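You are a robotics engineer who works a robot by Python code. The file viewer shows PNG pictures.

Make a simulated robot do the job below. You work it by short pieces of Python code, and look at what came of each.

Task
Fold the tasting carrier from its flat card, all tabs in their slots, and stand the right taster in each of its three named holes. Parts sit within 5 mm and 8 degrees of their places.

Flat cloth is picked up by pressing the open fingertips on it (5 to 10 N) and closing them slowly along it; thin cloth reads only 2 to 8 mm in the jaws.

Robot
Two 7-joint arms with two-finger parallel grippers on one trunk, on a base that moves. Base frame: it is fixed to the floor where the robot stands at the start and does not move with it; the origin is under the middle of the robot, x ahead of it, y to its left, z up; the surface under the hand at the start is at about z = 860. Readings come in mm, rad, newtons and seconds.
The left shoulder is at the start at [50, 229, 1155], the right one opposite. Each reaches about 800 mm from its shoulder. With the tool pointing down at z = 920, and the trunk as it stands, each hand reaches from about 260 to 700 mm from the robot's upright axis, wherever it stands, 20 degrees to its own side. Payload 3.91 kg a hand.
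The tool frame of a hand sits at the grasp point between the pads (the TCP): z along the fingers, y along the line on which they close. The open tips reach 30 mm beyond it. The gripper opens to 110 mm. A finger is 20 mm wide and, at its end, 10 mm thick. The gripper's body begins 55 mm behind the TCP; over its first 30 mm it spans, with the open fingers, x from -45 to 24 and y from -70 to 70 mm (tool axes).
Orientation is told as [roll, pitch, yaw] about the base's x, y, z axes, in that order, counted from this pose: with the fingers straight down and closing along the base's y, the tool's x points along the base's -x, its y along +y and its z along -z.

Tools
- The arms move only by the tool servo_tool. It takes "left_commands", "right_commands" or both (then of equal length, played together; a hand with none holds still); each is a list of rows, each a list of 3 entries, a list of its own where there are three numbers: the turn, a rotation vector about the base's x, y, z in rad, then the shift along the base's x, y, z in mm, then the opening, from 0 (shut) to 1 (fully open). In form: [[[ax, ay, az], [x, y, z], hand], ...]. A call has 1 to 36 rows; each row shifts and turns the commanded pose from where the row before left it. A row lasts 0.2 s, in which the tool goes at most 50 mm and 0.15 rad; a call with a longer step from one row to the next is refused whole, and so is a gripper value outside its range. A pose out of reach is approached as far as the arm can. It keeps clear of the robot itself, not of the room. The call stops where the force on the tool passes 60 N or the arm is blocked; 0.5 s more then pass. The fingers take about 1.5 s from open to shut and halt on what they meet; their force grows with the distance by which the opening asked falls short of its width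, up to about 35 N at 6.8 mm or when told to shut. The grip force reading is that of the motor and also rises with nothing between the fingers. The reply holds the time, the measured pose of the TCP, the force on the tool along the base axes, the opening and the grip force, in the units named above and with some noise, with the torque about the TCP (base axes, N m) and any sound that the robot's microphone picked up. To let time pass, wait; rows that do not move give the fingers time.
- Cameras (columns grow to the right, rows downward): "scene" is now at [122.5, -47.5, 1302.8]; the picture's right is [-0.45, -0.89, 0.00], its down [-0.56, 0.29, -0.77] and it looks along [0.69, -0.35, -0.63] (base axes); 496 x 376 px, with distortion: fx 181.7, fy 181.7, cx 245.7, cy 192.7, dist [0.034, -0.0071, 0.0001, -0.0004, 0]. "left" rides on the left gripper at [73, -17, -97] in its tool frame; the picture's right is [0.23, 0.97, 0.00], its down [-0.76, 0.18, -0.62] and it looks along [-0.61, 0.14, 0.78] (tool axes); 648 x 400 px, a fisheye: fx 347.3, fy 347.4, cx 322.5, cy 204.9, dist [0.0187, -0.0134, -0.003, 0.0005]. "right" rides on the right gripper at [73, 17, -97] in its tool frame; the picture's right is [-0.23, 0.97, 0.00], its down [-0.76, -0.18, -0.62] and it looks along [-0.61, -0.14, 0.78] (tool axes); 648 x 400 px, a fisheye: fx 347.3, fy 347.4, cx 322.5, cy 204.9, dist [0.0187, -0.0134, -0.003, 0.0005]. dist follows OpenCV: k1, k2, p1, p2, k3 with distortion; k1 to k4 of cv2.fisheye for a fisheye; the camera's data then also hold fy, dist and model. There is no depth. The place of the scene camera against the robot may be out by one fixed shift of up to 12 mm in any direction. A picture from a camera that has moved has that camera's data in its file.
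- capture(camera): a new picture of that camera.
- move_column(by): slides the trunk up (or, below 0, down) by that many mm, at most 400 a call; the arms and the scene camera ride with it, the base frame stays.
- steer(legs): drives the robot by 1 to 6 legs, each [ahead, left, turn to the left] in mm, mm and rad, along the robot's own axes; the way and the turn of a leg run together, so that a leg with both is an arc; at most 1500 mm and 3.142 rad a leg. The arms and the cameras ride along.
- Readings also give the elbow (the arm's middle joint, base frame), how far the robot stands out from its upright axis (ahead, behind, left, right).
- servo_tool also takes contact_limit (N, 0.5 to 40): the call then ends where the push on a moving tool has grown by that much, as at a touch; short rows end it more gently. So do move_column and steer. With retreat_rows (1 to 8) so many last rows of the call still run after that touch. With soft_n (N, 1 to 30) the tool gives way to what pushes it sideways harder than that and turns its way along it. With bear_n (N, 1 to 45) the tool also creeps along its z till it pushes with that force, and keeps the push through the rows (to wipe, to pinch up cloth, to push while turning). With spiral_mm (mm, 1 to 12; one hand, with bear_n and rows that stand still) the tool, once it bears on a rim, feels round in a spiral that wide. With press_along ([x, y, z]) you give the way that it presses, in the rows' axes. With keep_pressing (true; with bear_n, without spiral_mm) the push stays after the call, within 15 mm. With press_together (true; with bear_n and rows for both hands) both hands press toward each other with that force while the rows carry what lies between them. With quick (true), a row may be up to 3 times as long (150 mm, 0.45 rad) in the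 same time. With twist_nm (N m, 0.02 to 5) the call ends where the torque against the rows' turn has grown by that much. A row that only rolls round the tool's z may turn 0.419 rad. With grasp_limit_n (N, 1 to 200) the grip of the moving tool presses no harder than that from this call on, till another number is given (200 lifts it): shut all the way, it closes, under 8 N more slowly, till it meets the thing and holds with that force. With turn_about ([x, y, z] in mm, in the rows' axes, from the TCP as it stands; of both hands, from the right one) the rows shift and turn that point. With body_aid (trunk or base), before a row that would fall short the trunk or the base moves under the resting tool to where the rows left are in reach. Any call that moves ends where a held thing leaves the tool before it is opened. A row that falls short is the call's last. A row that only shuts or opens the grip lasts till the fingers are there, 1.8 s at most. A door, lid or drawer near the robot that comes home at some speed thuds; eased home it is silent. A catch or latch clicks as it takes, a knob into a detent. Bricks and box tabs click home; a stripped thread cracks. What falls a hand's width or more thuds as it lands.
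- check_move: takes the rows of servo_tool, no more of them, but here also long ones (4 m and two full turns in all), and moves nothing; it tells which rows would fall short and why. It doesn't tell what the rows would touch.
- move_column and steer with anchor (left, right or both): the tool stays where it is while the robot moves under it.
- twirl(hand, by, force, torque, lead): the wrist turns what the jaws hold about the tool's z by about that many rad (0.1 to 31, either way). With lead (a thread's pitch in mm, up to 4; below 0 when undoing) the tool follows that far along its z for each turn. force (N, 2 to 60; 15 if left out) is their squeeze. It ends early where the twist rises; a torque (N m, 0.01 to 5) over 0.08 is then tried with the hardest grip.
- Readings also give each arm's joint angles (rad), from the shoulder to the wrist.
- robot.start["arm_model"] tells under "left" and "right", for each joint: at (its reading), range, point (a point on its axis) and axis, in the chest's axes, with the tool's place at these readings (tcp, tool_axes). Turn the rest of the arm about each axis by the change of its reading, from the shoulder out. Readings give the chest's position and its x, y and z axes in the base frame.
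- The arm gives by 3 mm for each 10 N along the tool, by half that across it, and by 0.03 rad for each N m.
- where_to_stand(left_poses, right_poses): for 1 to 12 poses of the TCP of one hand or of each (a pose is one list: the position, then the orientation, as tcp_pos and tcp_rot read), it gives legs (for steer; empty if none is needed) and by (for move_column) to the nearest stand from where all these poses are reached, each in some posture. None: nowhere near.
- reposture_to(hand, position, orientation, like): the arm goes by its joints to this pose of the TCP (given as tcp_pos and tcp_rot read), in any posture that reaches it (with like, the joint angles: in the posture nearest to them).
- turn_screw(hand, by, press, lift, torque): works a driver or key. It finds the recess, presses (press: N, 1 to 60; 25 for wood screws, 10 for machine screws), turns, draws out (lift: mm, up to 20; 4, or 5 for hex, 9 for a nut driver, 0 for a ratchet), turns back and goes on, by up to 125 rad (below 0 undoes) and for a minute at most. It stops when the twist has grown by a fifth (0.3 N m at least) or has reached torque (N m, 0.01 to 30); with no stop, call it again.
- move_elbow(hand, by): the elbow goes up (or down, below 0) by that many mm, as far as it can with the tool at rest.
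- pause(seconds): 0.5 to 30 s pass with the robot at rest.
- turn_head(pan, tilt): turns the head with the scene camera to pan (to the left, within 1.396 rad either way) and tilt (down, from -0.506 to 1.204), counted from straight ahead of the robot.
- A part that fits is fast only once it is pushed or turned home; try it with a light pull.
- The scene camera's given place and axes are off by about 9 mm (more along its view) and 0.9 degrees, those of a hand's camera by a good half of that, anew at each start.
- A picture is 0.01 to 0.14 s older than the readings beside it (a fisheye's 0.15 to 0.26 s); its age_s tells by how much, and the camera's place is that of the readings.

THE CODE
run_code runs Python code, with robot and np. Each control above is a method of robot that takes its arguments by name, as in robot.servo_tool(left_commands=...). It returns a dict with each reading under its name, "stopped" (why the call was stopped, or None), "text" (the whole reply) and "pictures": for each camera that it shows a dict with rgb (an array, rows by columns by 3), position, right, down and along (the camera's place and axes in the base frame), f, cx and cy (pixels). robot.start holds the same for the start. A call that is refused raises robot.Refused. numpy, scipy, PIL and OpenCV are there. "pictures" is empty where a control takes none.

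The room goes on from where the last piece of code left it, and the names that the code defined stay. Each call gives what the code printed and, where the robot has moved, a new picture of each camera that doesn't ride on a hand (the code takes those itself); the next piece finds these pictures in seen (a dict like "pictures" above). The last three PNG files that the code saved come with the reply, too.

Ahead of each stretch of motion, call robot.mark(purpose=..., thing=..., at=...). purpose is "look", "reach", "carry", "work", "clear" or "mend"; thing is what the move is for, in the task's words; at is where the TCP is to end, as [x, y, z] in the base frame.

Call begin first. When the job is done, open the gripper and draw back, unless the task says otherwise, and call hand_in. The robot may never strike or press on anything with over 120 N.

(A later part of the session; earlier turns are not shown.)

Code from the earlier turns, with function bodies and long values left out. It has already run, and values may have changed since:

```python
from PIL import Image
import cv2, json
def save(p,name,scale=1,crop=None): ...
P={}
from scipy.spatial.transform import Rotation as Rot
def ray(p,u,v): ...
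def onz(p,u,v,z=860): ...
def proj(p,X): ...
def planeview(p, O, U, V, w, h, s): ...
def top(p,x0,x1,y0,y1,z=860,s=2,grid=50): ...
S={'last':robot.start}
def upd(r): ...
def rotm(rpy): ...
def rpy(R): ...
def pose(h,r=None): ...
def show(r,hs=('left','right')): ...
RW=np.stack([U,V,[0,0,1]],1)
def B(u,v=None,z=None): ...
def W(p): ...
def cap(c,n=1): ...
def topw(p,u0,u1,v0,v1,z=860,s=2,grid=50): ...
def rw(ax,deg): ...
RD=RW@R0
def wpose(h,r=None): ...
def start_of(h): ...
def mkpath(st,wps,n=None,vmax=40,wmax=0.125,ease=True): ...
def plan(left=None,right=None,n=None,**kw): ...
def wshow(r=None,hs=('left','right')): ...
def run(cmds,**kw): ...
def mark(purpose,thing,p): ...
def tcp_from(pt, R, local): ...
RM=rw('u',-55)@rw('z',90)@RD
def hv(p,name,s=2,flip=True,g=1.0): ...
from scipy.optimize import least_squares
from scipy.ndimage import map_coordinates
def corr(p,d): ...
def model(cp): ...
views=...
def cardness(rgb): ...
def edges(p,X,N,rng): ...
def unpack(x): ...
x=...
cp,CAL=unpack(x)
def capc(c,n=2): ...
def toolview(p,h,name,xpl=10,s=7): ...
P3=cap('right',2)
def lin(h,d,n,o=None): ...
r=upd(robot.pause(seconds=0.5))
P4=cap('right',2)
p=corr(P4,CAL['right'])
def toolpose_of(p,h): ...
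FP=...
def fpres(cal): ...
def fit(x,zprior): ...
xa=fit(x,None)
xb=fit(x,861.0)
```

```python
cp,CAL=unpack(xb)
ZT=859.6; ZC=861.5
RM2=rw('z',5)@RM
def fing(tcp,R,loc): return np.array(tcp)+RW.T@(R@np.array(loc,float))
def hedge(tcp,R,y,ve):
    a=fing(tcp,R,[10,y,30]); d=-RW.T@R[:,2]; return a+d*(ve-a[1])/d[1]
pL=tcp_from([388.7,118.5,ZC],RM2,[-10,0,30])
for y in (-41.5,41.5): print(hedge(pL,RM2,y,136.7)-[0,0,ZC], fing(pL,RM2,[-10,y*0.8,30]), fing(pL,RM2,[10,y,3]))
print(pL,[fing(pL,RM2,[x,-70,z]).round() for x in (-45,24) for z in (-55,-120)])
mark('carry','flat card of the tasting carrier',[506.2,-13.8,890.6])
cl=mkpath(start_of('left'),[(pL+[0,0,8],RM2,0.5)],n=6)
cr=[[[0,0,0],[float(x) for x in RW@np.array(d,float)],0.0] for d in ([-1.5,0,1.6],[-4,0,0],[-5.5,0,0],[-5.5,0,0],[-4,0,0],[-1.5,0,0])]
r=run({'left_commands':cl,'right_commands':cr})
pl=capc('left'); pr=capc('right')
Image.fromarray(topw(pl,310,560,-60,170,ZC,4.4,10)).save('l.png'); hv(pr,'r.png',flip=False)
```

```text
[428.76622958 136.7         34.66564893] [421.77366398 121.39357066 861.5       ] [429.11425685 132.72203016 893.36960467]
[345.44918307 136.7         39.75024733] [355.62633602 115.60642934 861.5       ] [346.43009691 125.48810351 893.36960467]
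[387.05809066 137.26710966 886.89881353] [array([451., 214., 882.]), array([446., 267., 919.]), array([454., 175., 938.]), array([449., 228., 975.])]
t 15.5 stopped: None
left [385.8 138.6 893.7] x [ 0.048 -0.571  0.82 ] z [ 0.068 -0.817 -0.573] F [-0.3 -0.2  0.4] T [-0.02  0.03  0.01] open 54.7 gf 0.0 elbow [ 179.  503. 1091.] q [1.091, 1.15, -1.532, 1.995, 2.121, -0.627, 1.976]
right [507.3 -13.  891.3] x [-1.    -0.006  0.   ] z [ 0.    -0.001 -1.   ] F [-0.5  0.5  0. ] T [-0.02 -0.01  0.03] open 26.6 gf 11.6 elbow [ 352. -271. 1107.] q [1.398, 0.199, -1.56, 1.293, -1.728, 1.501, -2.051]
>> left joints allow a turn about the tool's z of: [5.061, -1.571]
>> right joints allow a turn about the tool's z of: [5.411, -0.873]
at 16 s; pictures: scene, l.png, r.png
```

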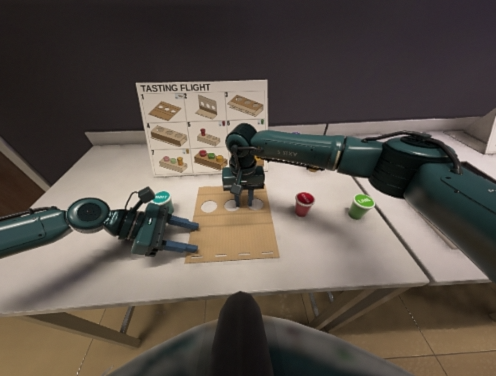

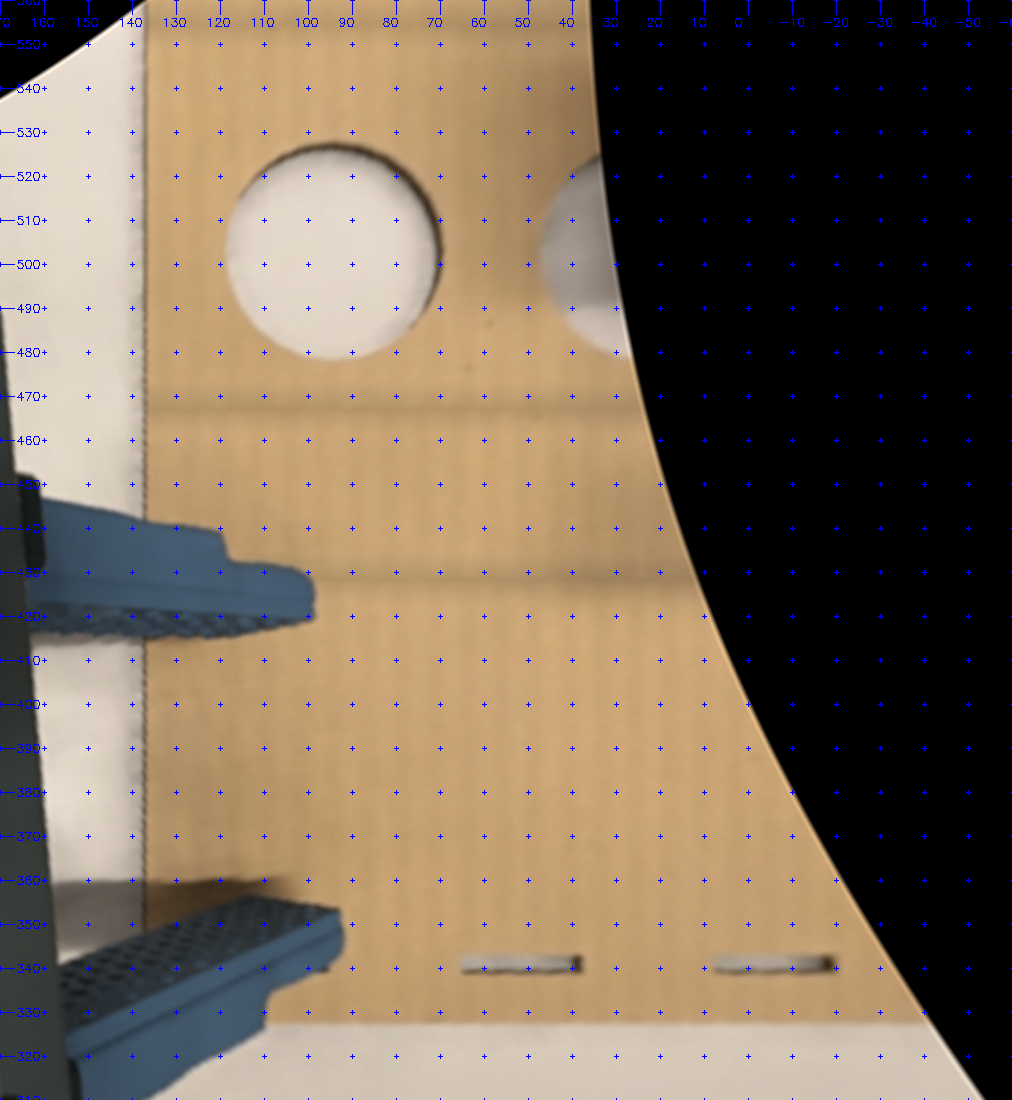

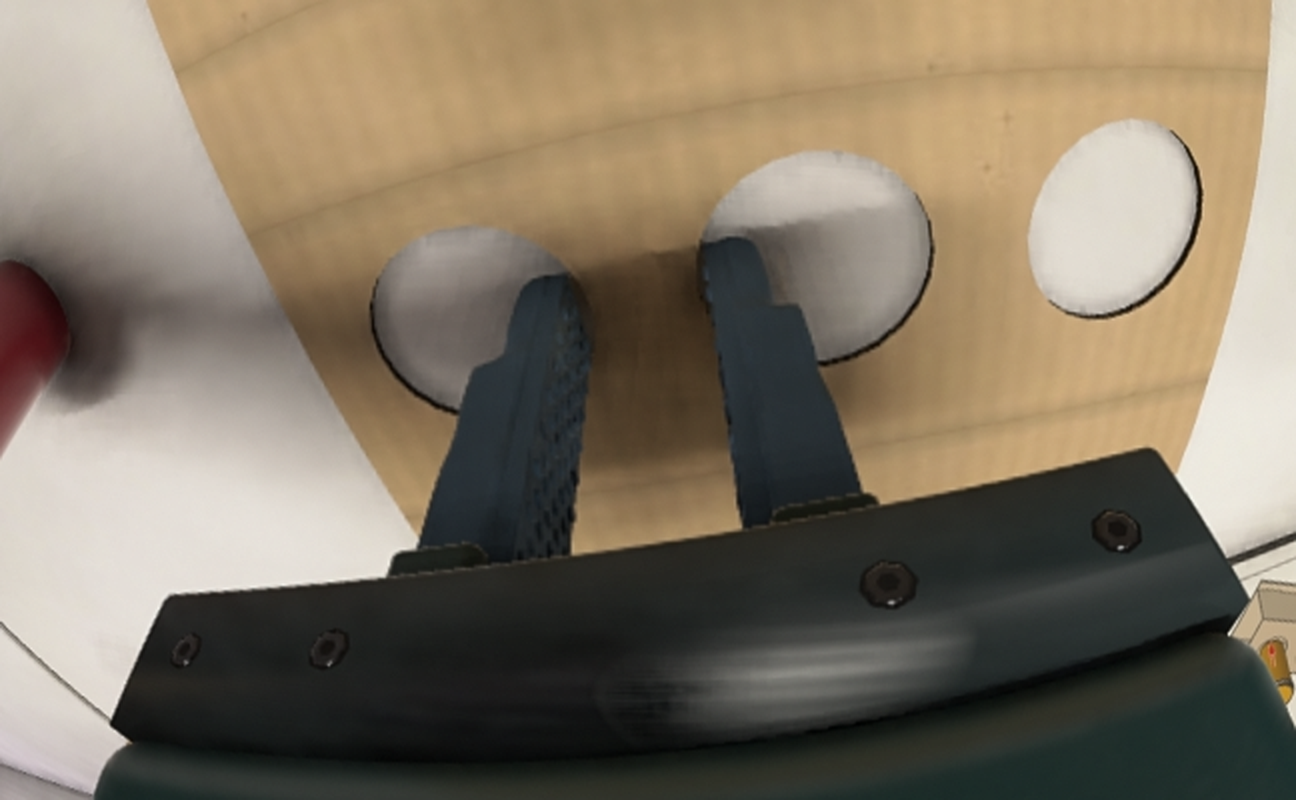

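```python
def overlay(p,segs,name,s=2,crop=None,g=1.0):
    im=cv2.resize((255*(p['rgb']/255.)**g).astype(np.uint8),None,fx=s,fy=s,interpolation=cv2.INTER_CUBIC)
    for a,b,col in segs:
        X=B(np.linspace(np.array(a,float),np.array(b,float),14)); uv=(proj(p,X)+0.5)*s-0.5
        cv2.polylines(im,[np.round(uv*16).astype(np.int32)],False,col,1,cv2.LINE_AA,4)
    if crop: im=im[crop[1]*s:crop[3]*s,crop[0]*s:crop[2]*s]
    Image.fromarray(im).save(name)
def fingersegs(h,col=(255,0,0)):
    tp,R=wpose(h); o=S['last'][h+'_opening']/2; out=[]
    for sg in (-1,1):
        L=[(o,-40),(o,30),(o+9.5,30),(o+9.5,2),(o+14,2),(o+14,-40)]
        for a,b in zip(L[:-1],L[1:]): out.append((fing(tp,R,[10,sg*a[0],a[1]]),fing(tp,R,[10,sg*b[0],b[1]]),col))
        out.append((fing(tp,R,[10,sg*o,30]),fing(tp,R,[-10,sg*o,30]),col))
    return out
overlay(pl,fingersegs('left')+[([u,137,ZC],[u,0,ZC],(0,255,0)) for u in (327.5,341,428.5,467)]+[([327,137,ZC],[560,137,ZC],(0,255,0))],'l.png',4,(150,50,500,320))
```

```text
at 16 s; pictures: l.png
```

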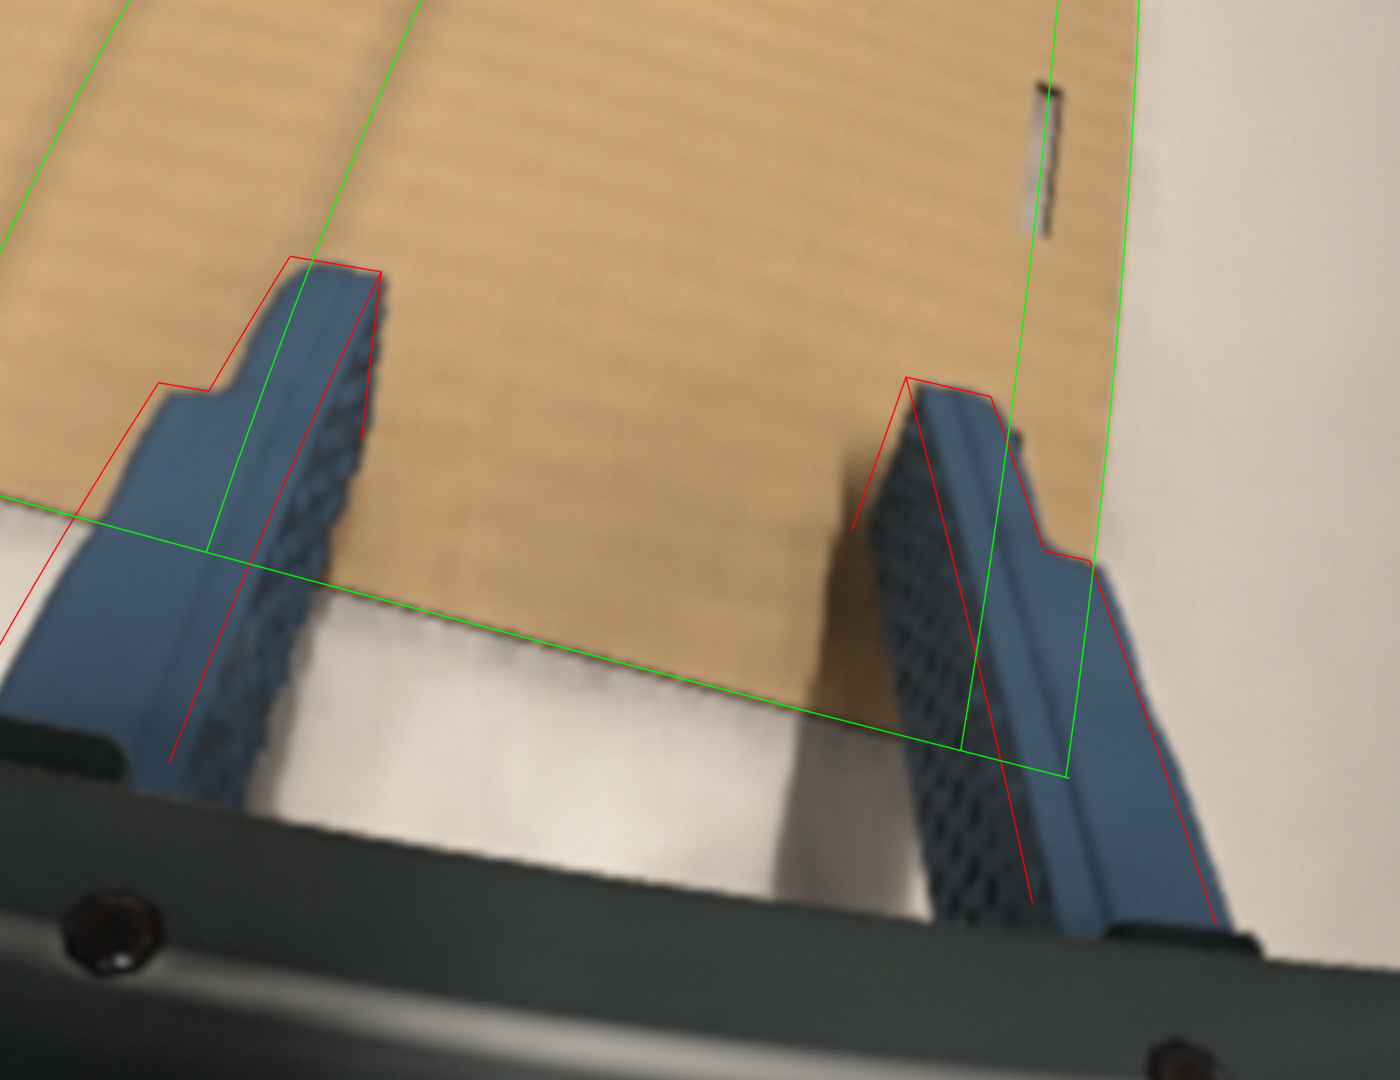

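```python
mark('work','floor panel of the card, held down',[386,137.3,886])
r=run(lin('left',[0.2,-1.3,-5],1))
r=run({'left_commands':[[[0,0,0],[0,0,0],0.5]]*3},bear_n=10,press_along=[0,0,-1],keep_pressing=True)
wshow(r,['right'])
pl=capc('left'); Image.fromarray(topw(pl,310,560,-60,170,ZC,4.4,10)).save('l.png')
```

```text
t 16.0 stopped: None
left [388.  136.8 889.1] x [ 0.048 -0.571  0.82 ] z [ 0.07  -0.817 -0.573] F [-0.2  0.6  0.6] T [-0.   -0.03  0.05] open 54.7 gf 0.0 elbow [ 182.  504. 1087.] q [1.084, 1.141, -1.532, 1.986, 2.121, -0.621, 1.969]
>> left joints allow a turn about the tool's z of: [5.061, -1.571]
t 17.1 stopped: None
left [386.5 137.  886.3] x [ 0.046 -0.562  0.826] z [ 0.071 -0.823 -0.564] F [ 0.3 -0.6 10.6] T [-0.19  0.07  0.05] open 54.7 gf 0.2 elbow [ 180.  502. 1085.] q [1.066, 1.14, -1.525, 1.977, 2.136, -0.616, 1.943]
>> left_mean force: [-0.09, 0.06, 8.58]
>> left_still pressing with: 10
>> right_mean force: [0.34, 0.23, -0.65]
>> left joints allow a turn about the tool's z of: [5.061, -1.571]
t 17.1 stopped: None
right [507.2 -13.1 891.3] x [-1.    -0.005 -0.004] z [ 0.004  0.002 -1.   ] F [ 1.7  0.5 -0.7] T [ 0.02 -0.08 -0.03] open 26.6 gf 11.9 elbow [ 354. -269. 1104.] q [1.396, 0.201, -1.56, 1.293, -1.73, 1.499, -2.051]
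>> left_mean force: [-0.09, 0.06, 8.58]
>> left_still pressing with: 10
>> right_mean force: [0.34, 0.23, -0.65]
>> left joints allow a turn about the tool's z of: [5.061, -1.571]
at 17 s; pictures: scene, l.png
```

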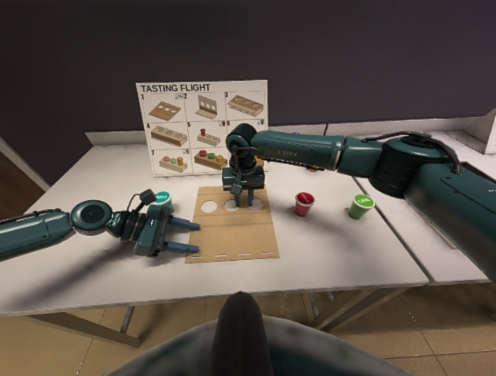

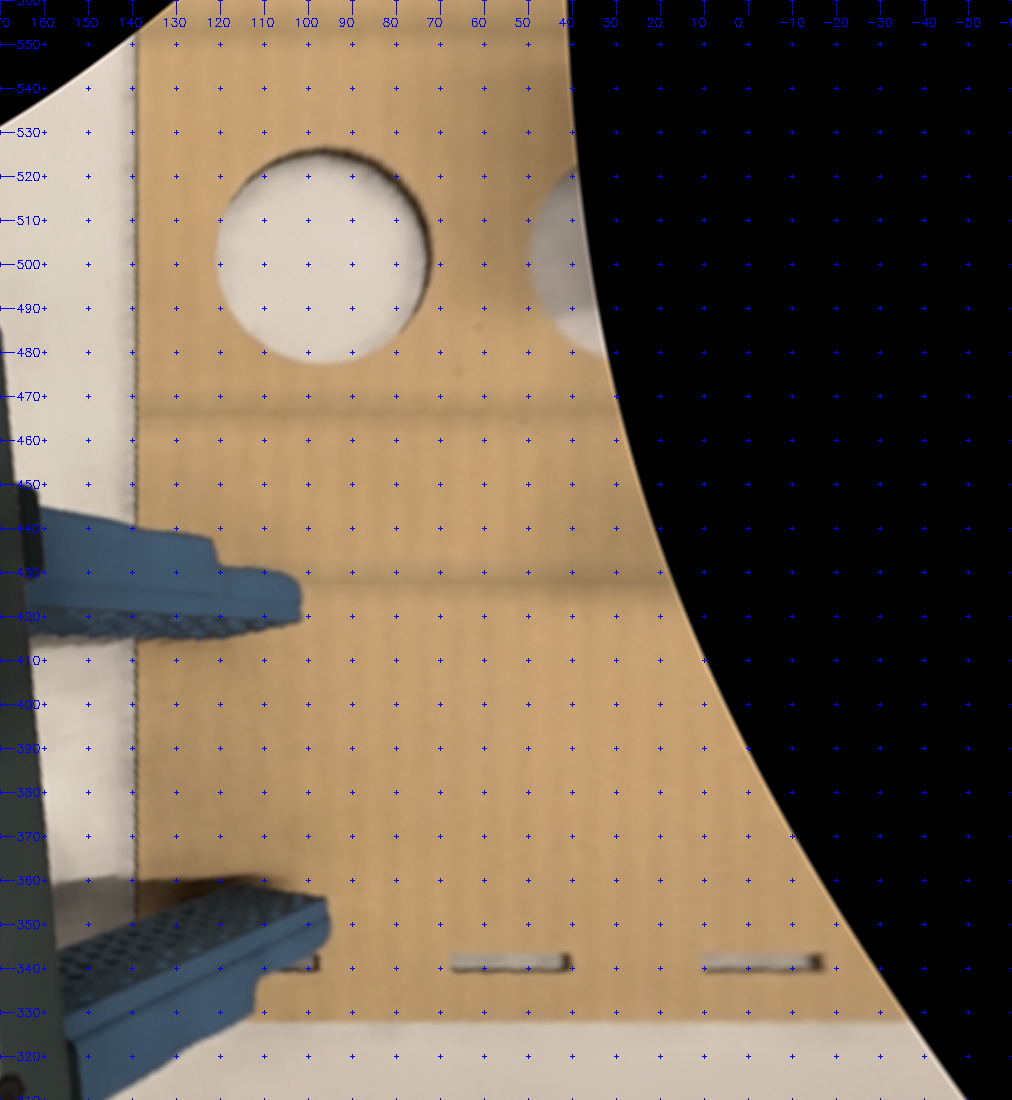

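```python
HU,HZ=432.6,860.6
p0,Rr0=wpose('right'); p0=np.array([507.2,-13.1,891.3])
def liftpose(deg):
    a=np.radians(deg); k=deg/55
    rel=np.array([p0[0]-HU-1.0*k,p0[2]-HZ])
    return np.array([HU+rel[0]*np.cos(a)-rel[1]*np.sin(a),p0[1],HZ+rel[0]*np.sin(a)+rel[1]*np.cos(a)]), rw('v',-deg)@Rr0
def rows_from(poses,o):
    rows=[]
    for (pa,Ra),(pb,Rb) in zip(poses[:-1],poses[1:]):
        rows.append([[float(x) for x in Rot.from_matrix(Rb@Ra.T).as_rotvec()],[float(x) for x in RW@(pb-pa)],o])
    return rows
degs=[0,2,5,9,14,19,24,29,34,39,44,49,53,55]
rows=rows_from([liftpose(d) for d in degs],0.0)
print(robot.check_move(right_commands=rows)['text'])
mark('work','first fold of the card',liftpose(55)[0])
r=run({'right_commands':rows[:7]}); wshow(r,['left'])
pl=capc('left'); pr=capc('right'); hv(pl,'l.png',flip=False); hv(pr,'r.png',flip=False)
```

```text
every row is in reach
t 19.1 stopped: None
right [480.7 -14.5 923. ] x [-0.872 -0.004 -0.489] z [ 0.489 -0.003 -0.872] F [ 2.3 -2.  -1.1] T [-0.05 -0.02 -0.13] open 26.1 gf 13.9 elbow [ 346. -308. 1124.] q [1.471, 0.326, -1.682, 1.812, -2.211, 1.435, -1.583]
>> left_still pressing with: 10
>> right joints allow a turn about the tool's z of: [5.061, -1.571]
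t 19.1 stopped: None
left [387.9 136.5 887.3] x [ 0.049 -0.563  0.825] z [ 0.07  -0.822 -0.565] F [-0.1  0.6  8.5] T [-0.17  0.14 -0.01] open 54.7 gf 0.0 elbow [ 180.  502. 1085.] q [1.07, 1.14, -1.525, 1.981, 2.133, -0.62, 1.951]
>> left_still pressing with: 10
>> right joints allow a turn about the tool's z of: [5.061, -1.571]
at 19 s; pictures: scene, l.png, r.png
```

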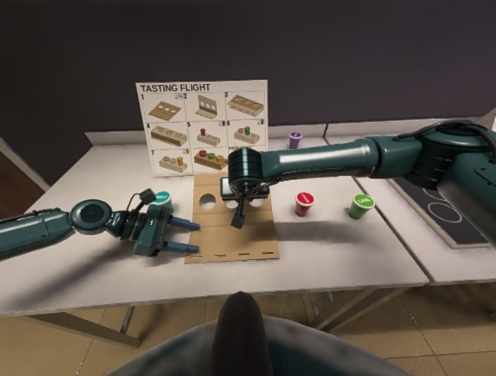

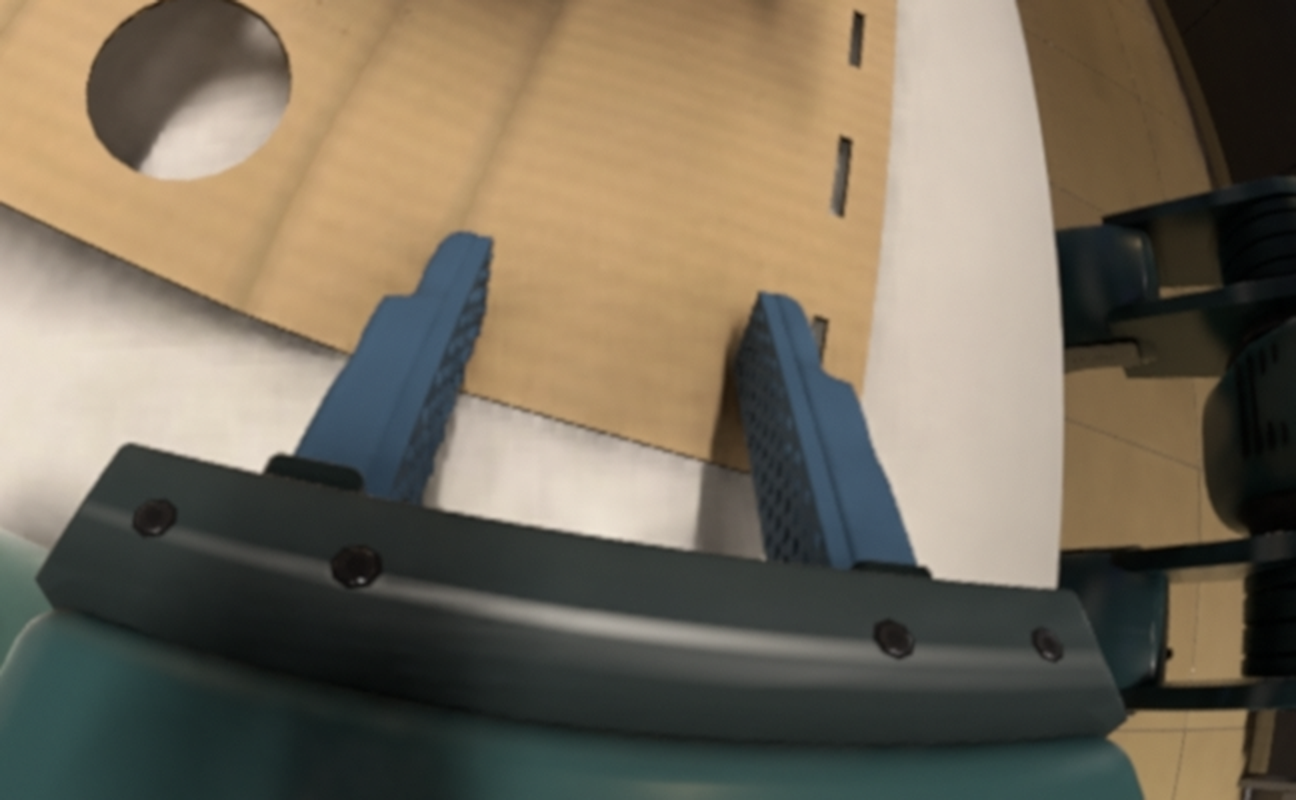

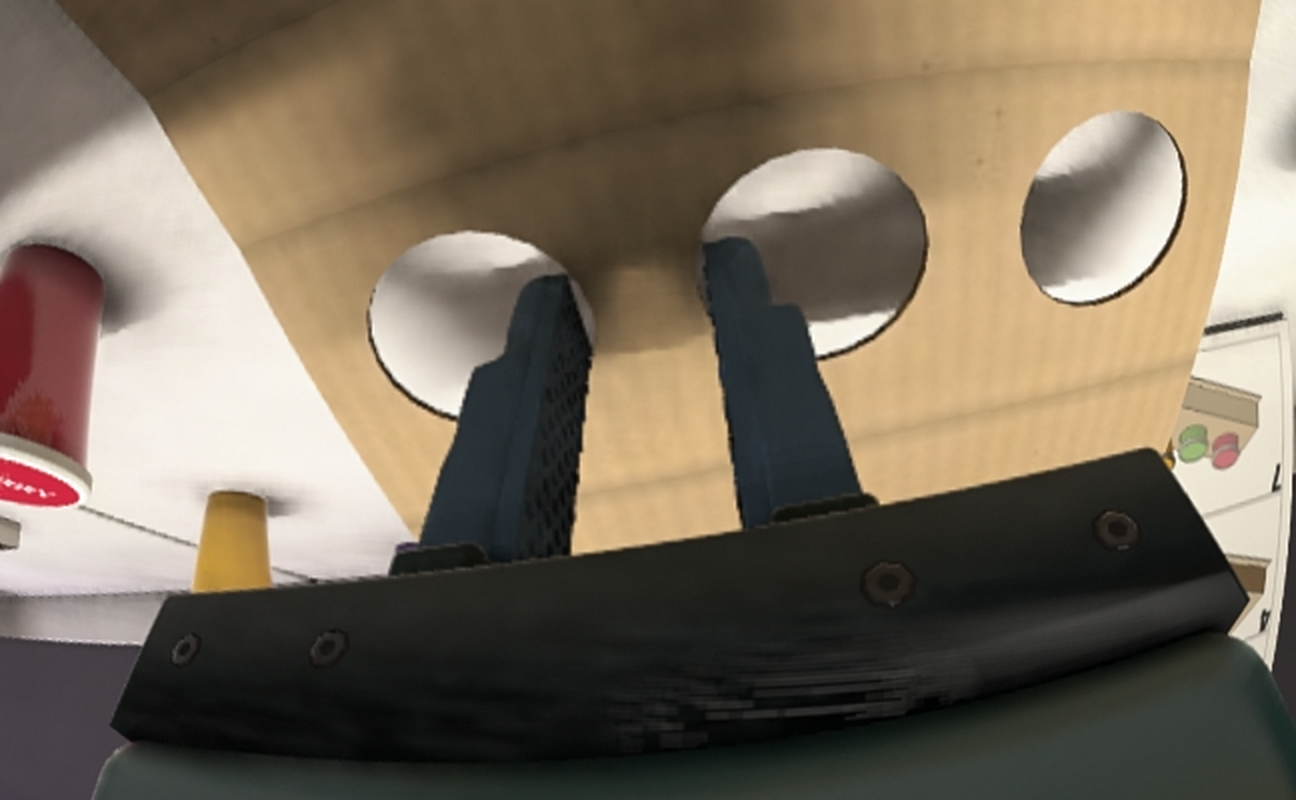

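```python
LB,L1,LT,L2=101.8,38.5,88.2,37.0; HW=114.6; HOLE=36.2
def cardpts(q,loc):
    """q: u,v,z of crease-1 middle, rot about u,v,z (deg), crease angles a,b,c (deg). loc rows: (panel, s, v, n)"""
    Rb=Rot.from_euler('xyz',q[3:6],degrees=True).as_matrix()
    A=np.radians([0,q[6],q[6]+q[7],q[6]+q[7]+q[8]]); d=np.c_[np.cos(A),np.zeros(4),np.sin(A)]; nn=np.c_[-np.sin(A),np.zeros(4),np.cos(A)]
    org=np.array([-LB*d[0],0*d[0],L1*d[1],L1*d[1]+LT*d[2]])
    loc=np.atleast_2d(np.array(loc,float)); k=loc[:,0].astype(int)
    X=org[k]+loc[:,1:2]*d[k]+np.outer(loc[:,2],[0,1,0])+(loc[:,3:4]*nn[k] if loc.shape[1]>3 else 0)
    return X@Rb.T+q[:3]
def cardsegs(q,col=(0,255,0)):
    out=[]
    def add(a,b): X=cardpts(q,[a,b]); out.append((X[0],X[1],col))
    for k,L in enumerate((LB,L1,LT,L2)):
        for s in (-HW,HW): add((k,0,s),(k,L,s))
        add((k,0,-HW),(k,0,HW))
    add((3,L2,-HW),(3,L2,HW))
    for c in (-86.5,-28.8,28.8,86.5):
        add((0,13.6,c-14),(0,13.6,c+14)); add((3,L2+2.7,c-12),(3,L2+2.7,c+12))
    for c in (-71.6,0,71.6):
        t=np.linspace(0,2*np.pi,17)
        for a,b in zip(t[:-1],t[1:]): add((2,HOLE+25*np.cos(a),c+25*np.sin(a)),(2,HOLE+25*np.cos(b),c+25*np.sin(b)))
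    return out
def cardsamples():
    A=[];Bn=[]
    for k,L in enumerate((LB,L1,LT,L2)):
        for s in np.arange(4,L-3,5):
            for sg in (-1,1): A.append((k,s,sg*HW)); Bn.append((0,0,sg))
    for v in np.linspace(-108,108,28): A.append((0,0,v)); Bn.append((0,-1,0))
    for v in [-110,-105,-66,-58,-50,-8,0,8,50,58,66,105,110]: A.append((3,L2,v)); Bn.append((0,1,0))
    for c in (-71.6,0,71.6):
        for t in np.linspace(0,2*np.pi,24,endpoint=False): A.append((2,HOLE+24.6*np.cos(t),c+24.6*np.sin(t))); Bn.append((0,-np.cos(t),-np.sin(t)))
    return np.array(A,float),np.array(Bn,float)
SA,SN=cardsamples(); ST=np.c_[SN[:,0],-SN[:,2],SN[:,1]]
def edges2(p,q,rng):
    X=B(cardpts(q,SA)); uv=proj(p,X); uv2=proj(p,B(cardpts(q,SA+0.5*SN))); uv3=proj(p,B(cardpts(q,SA+0.5*ST)))
    tt=uv3-uv; n=np.c_[tt[:,1],-tt[:,0]]; n/=np.linalg.norm(n,axis=1)[:,None]; n*=np.sign(np.sum(n*(uv2-uv),1))[:,None]
    C,Lm=cardness(p['rgb']); H,Wd=C.shape
    ss=np.arange(-rng-3,rng+3.01,0.25); out=[]
    for i in range(len(uv)):
        if (X[i]-p['position'])@p['along']<10: continue
        qq=uv[i]+ss[:,None]*n[i]
        if qq[:,0].min()<1 or qq[:,1].min()<1 or qq[:,0].max()>Wd-2 or qq[:,1].max()>H-2: continue
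        c=map_coordinates(C,[qq[:,1],qq[:,0]],order=1); l=map_coordinates(Lm,[qq[:,1],qq[:,0]],order=1)
        g=c[:-8]-c[8:]; k=np.argmax(g[8:-8])+8
        ci,co=c[k-8],c[min(k+16,len(c)-1)]; li,lo=l[k-8],l[min(k+16,len(c)-1)]
        if ci<0.35 or co>0.3 or co<-0.03 or li<45 or lo<70 or ci-co<0.18: continue
        mid=(ci+co)/2; seg=c[k-8:k+17]; j=np.argmax(seg<mid)
        if j==0: continue
        f=(seg[j-1]-mid)/(seg[j-1]-seg[j]); sv=ss[k-8+j-1]+0.25*f
        out.append((i,uv[i]+sv*n[i],n[i]))
    return out
def fitcard(ps,q0,sig=(5,5,2,2,2,2,20,20,20),rngs=(14,9,5,3)):
    q=np.array(q0,float); q0=q.copy()
    for rng in rngs:
        obs=[edges2(p,q,rng if p['model']=='fisheye' else max(2,rng//2)) for p in ps]
        def res(q):
            X=B(cardpts(q,SA)); out=[]
            for p,ob in zip(ps,obs):
                if not ob: continue
                idx=[o[0] for o in ob]; e=np.sum((proj(p,X[idx])-np.array([o[1] for o in ob]))*np.array([o[2] for o in ob]),1)/1.5
                out.append(np.sign(e)*np.sqrt(2*(np.sqrt(1+e**2)-1)))
            out.append(2*(q-q0)/np.array(sig)); return np.concatenate(out)
        sol=least_squares(res,q); q=sol.x
    print([len(o) for o in obs],'rms',np.sqrt(np.mean(sol.fun**2)).round(2),'q',q.round(1)); return q
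def look(q0,fit=True,crop=(150,110,330,290),**kw):
    global pl,pr,psn
    pl=capc('left'); pr=capc('right'); psn=capc('scene',3)
    q=fitcard([pl,pr,psn],q0,**kw) if fit else np.array(q0,float)
    overlay(pl,cardsegs(q),'l.png'); overlay(pr,cardsegs(q),'r.png'); overlay(psn,cardsegs(q),'s.png',6,crop)
    return q
q=look([430.5,22.5,861,0,0,0,29,0,0])
r=upd(robot.pause(seconds=0.5)) if False else None
```

```text
[51, 97, 146] rms 0.68 q [427.2  22.6 865.   -2.9   1.5  -1.6  20.1   9.    2.7]
at 19 s; pictures: l.png, r.png, s.png
```

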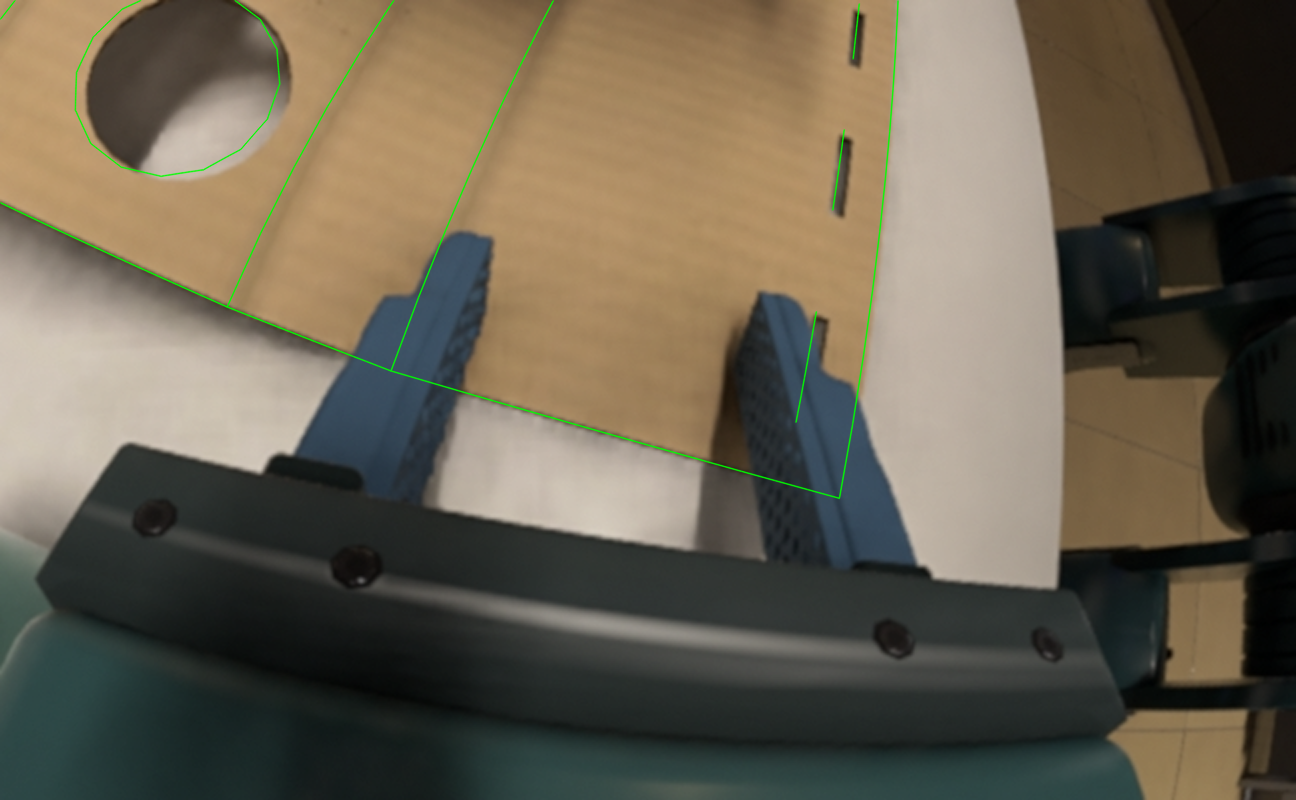

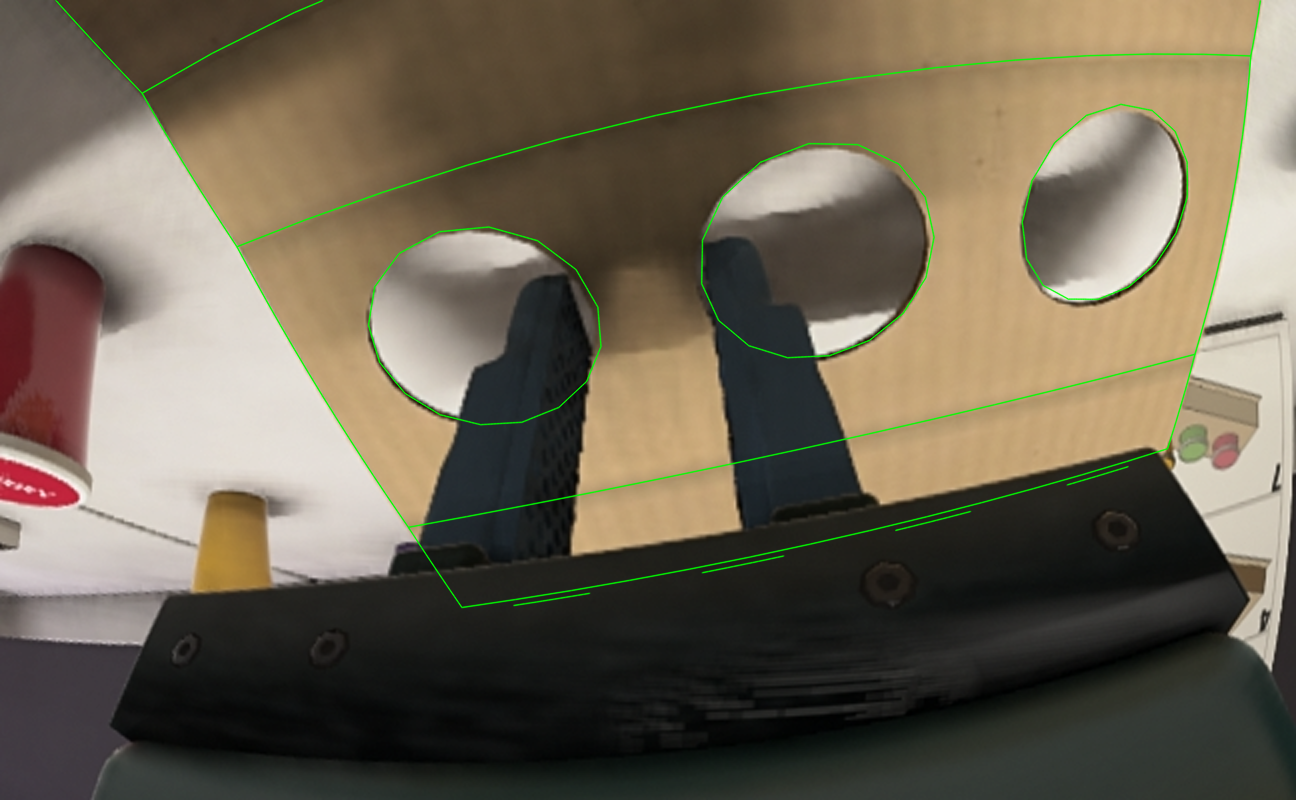

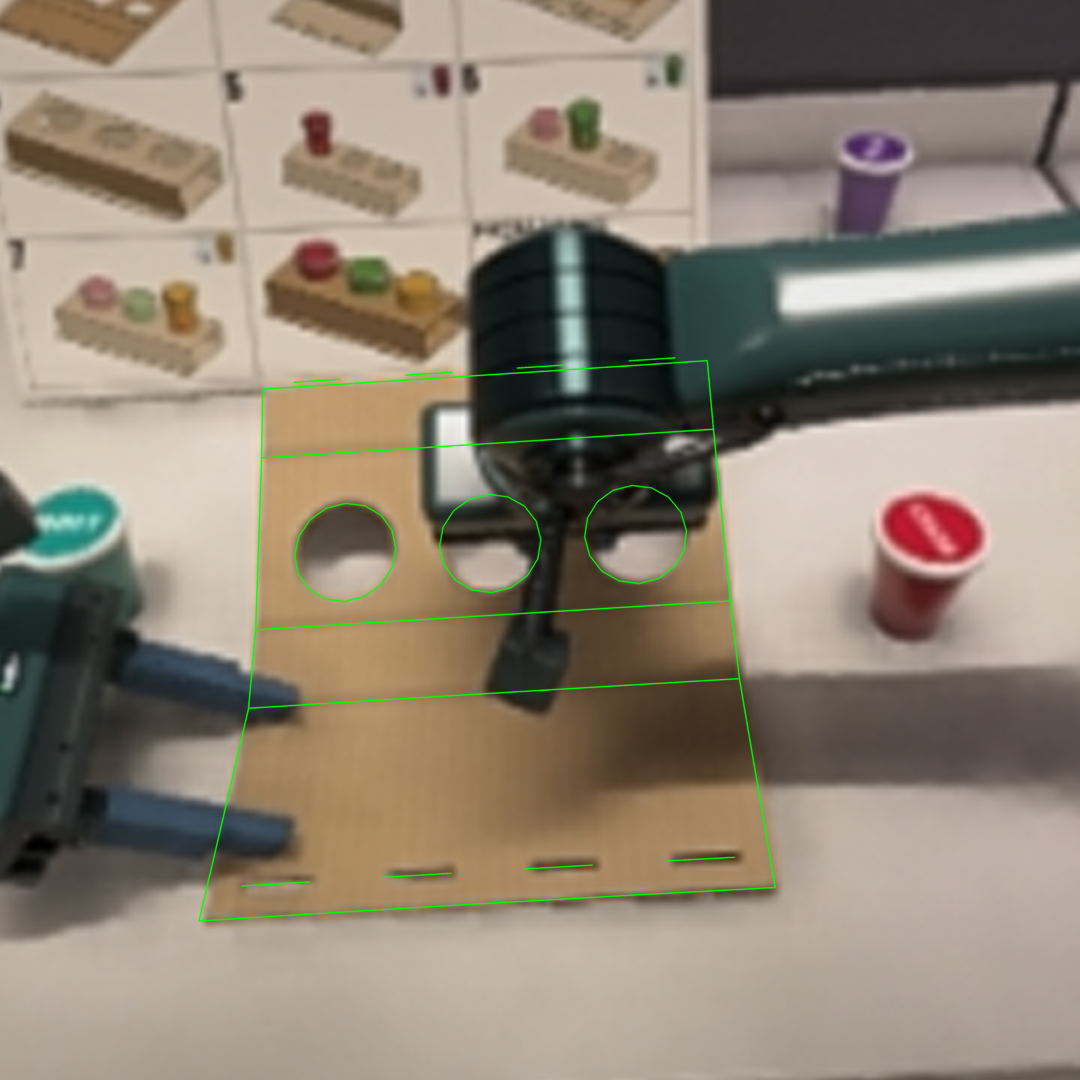

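```python
mark('work','floor panel of the card, held down',[387,137,886])
r=run({'left_commands':[[[0,0,0],[0,0,0],0.5]]*4},bear_n=22,press_along=[0,0,-1],keep_pressing=True)
wshow(r,['right'])
q=look(q)
```

```text
t 20.1 stopped: None
left [388.8 136.1 888.3] x [ 0.048 -0.554  0.831] z [ 0.07  -0.828 -0.556] F [-1.2  0.5 22.8] T [-0.46  0.32 -0.03] open 54.7 gf 0.2 elbow [ 181.  502. 1084.] q [1.058, 1.136, -1.515, 1.97, 2.152, -0.618, 1.929]
>> left_mean force: [0.08, 0.64, 18.36]
>> left_still pressing with: 22
>> right_mean force: [1.27, -2.38, -1.95]
>> left joints allow a turn about the tool's z of: [5.061, -1.571]
t 20.1 stopped: None
right [480.7 -14.6 922.8] x [-0.872 -0.004 -0.489] z [ 0.489 -0.001 -0.872] F [ 1.6 -1.8 -2.7] T [ 0.04 -0.03 -0.11] open 26.1 gf 13.8 elbow [ 344. -309. 1126.] q [1.471, 0.326, -1.682, 1.81, -2.211, 1.431, -1.587]
>> left_mean force: [0.08, 0.64, 18.36]
>> left_still pressing with: 22
>> right_mean force: [1.27, -2.38, -1.95]
>> left joints allow a turn about the tool's z of: [5.061, -1.571]
[56, 99, 147] rms 0.47 q [427.9  21.8 864.3  -2.3   1.2  -1.4  19.1   9.5   3.7]
at 20 s; pictures: scene, l.png, r.png, s.png
```

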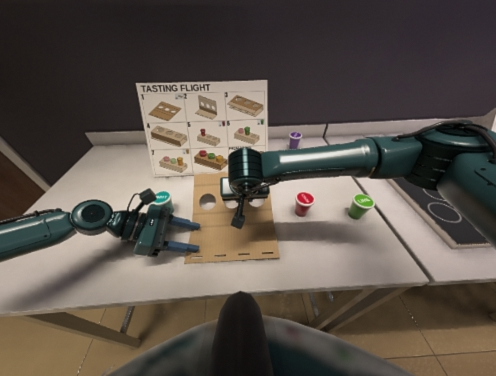

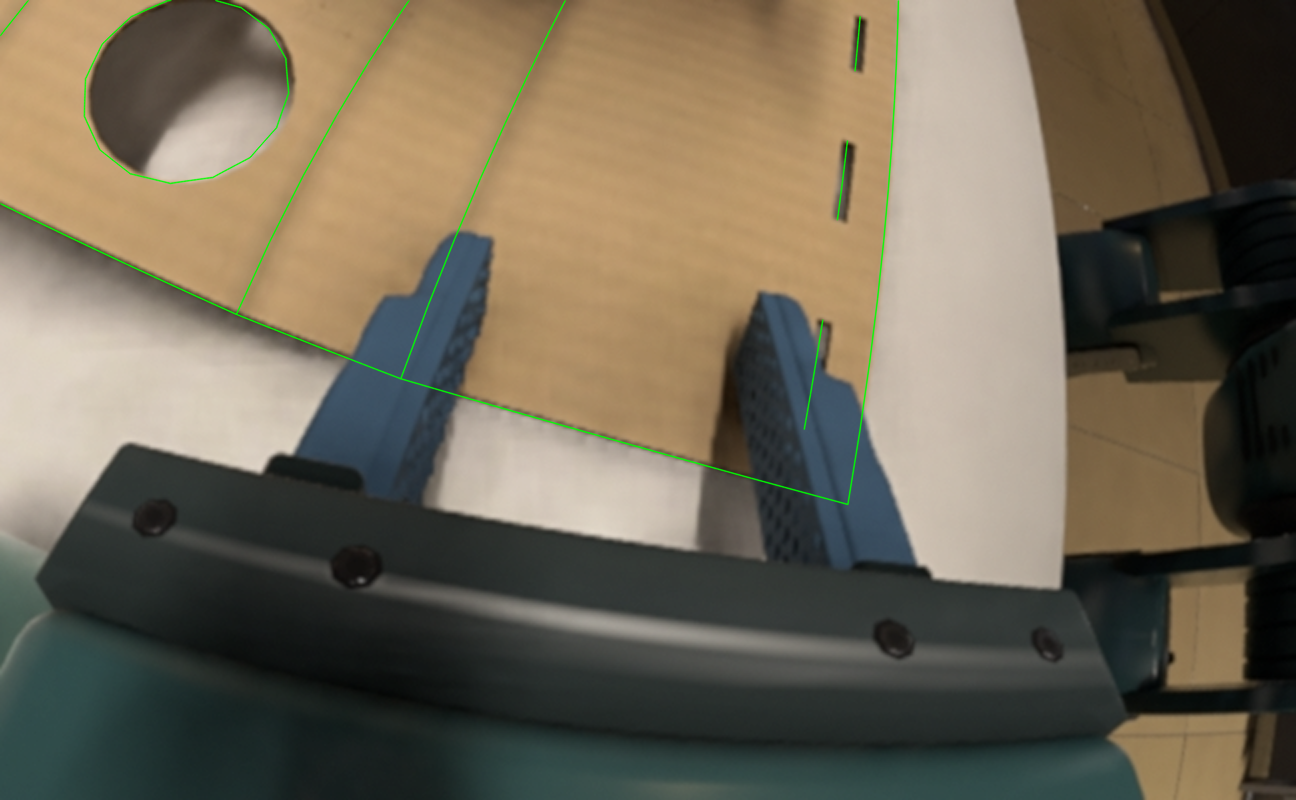

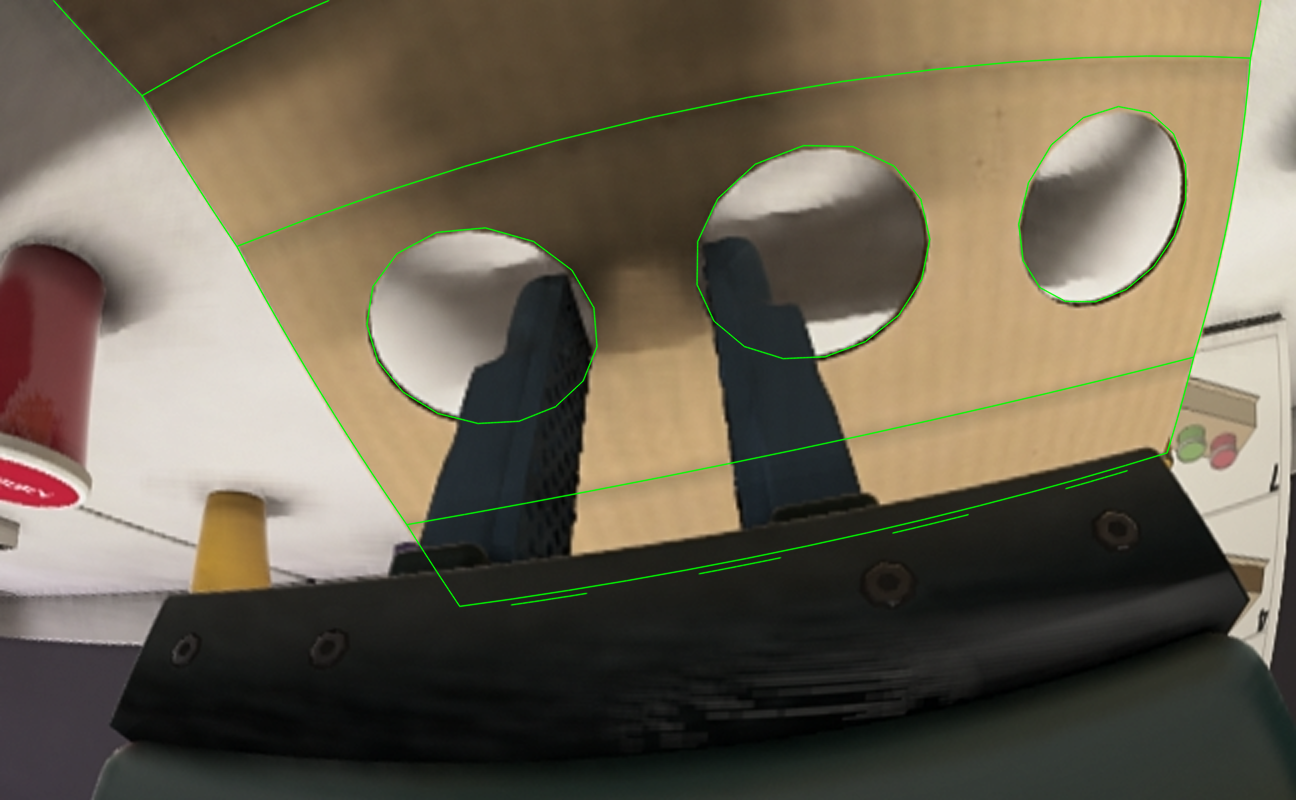

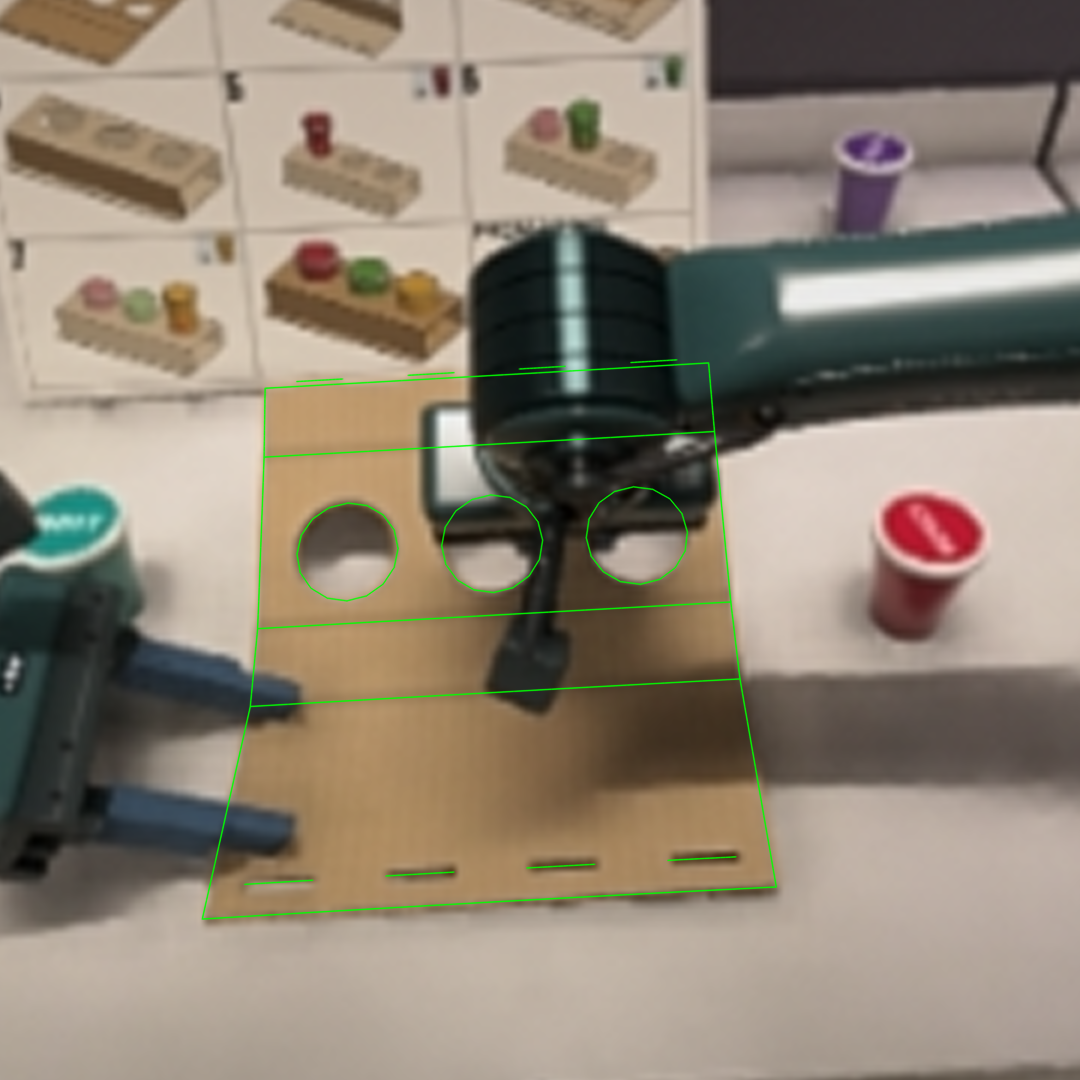

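```python
r=run({'left_commands':[[[0,0,0],[0,0,0],0.5]]*2},bear_n=30,press_along=[0,0,-1],keep_pressing=True)
tp,Rn=wpose('right')
def pinchpose(a1,a2,hu=427.5,v=-14.0):
    a1r,a2r=np.radians([a1,a2])
    pt=np.array([hu+L1*np.cos(a1r)+HOLE*np.cos(a2r),v,HZ+L1*np.sin(a1r)+HOLE*np.sin(a2r)])
    R=rw('v',-a2)@RD
    return tcp_from(pt,R,[0,0,29]),R
poses=[(tp,Rn)]+[pinchpose(a,b) for a,b in ((22.5,32),(26,36.5),(30.5,42),(35.5,48),(40,53),(43,56.5))]
rows=rows_from(poses,0.0)
print(robot.check_move(right_commands=rows+rows_from([pinchpose(a,b) for a,b in ((43,56.5),(48,62),(53,67))],0.0))['text'])
mark('work','first fold of the card',poses[-1][0])
r=run({'right_commands':rows+[[[0,0,0],[0,0,0],0.0]]*2},grasp_limit_n=20); wshow(r,['left'])
q=look([428,22,861,0,0,-1,43,13,0])
```

```text
t 20.8 stopped: None
left [388.9 136.  888. ] x [ 0.048 -0.55   0.834] z [ 0.073 -0.831 -0.552] F [-0.7  2.1 28. ] T [-0.56  0.42  0.  ] open 54.7 gf 0.2 elbow [ 184.  503. 1086.] q [1.051, 1.136, -1.51, 1.967, 2.161, -0.618, 1.918]
>> left_mean force: [0.18, 1.37, 25.5]
>> left_still pressing with: 30
>> right_mean force: [1.44, -2.56, -2.53]
>> left joints allow a turn about the tool's z of: [5.061, -1.571]
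every row is in reach
t 22.7 stopped: None
right [453.7 -13.  934.7] x [-0.552  0.006 -0.834] z [ 0.834 -0.002 -0.552] F [ 2.6 -2.8  1.1] T [ 0.03  0.03 -0.01] open 26.3 gf 20.1 elbow [ 351. -296. 1121.] q [1.477, 0.281, -1.895, 2.061, -2.761, 1.637, -1.206]
>> left_mean force: [-0.04, 0.4, 30.24]
>> left_still pressing with: 30
>> right_mean force: [2.01, -3.0, -0.04]
>> right joints allow a turn about the tool's z of: [4.363, -2.618]
t 22.7 stopped: None
left [388.4 136.6 886.9] x [ 0.045 -0.545  0.837] z [ 0.072 -0.834 -0.547] F [-0.2 -0.8 30.1] T [-0.63  0.31 -0.04] open 54.7 gf 0.3 elbow [ 182.  504. 1081.] q [1.044, 1.134, -1.506, 1.963, 2.168, -0.616, 1.908]
>> left_mean force: [-0.04, 0.4, 30.24]
>> left_still pressing with: 30
>> right_mean force: [2.01, -3.0, -0.04]
>> right joints allow a turn about the tool's z of: [4.363, -2.618]
[57, 79, 125] rms 0.56 q [429.4  22.7 860.6   0.1  -0.3  -0.3  42.8  11.7   1.4]
at 23 s; pictures: scene, l.png, r.png, s.png
```

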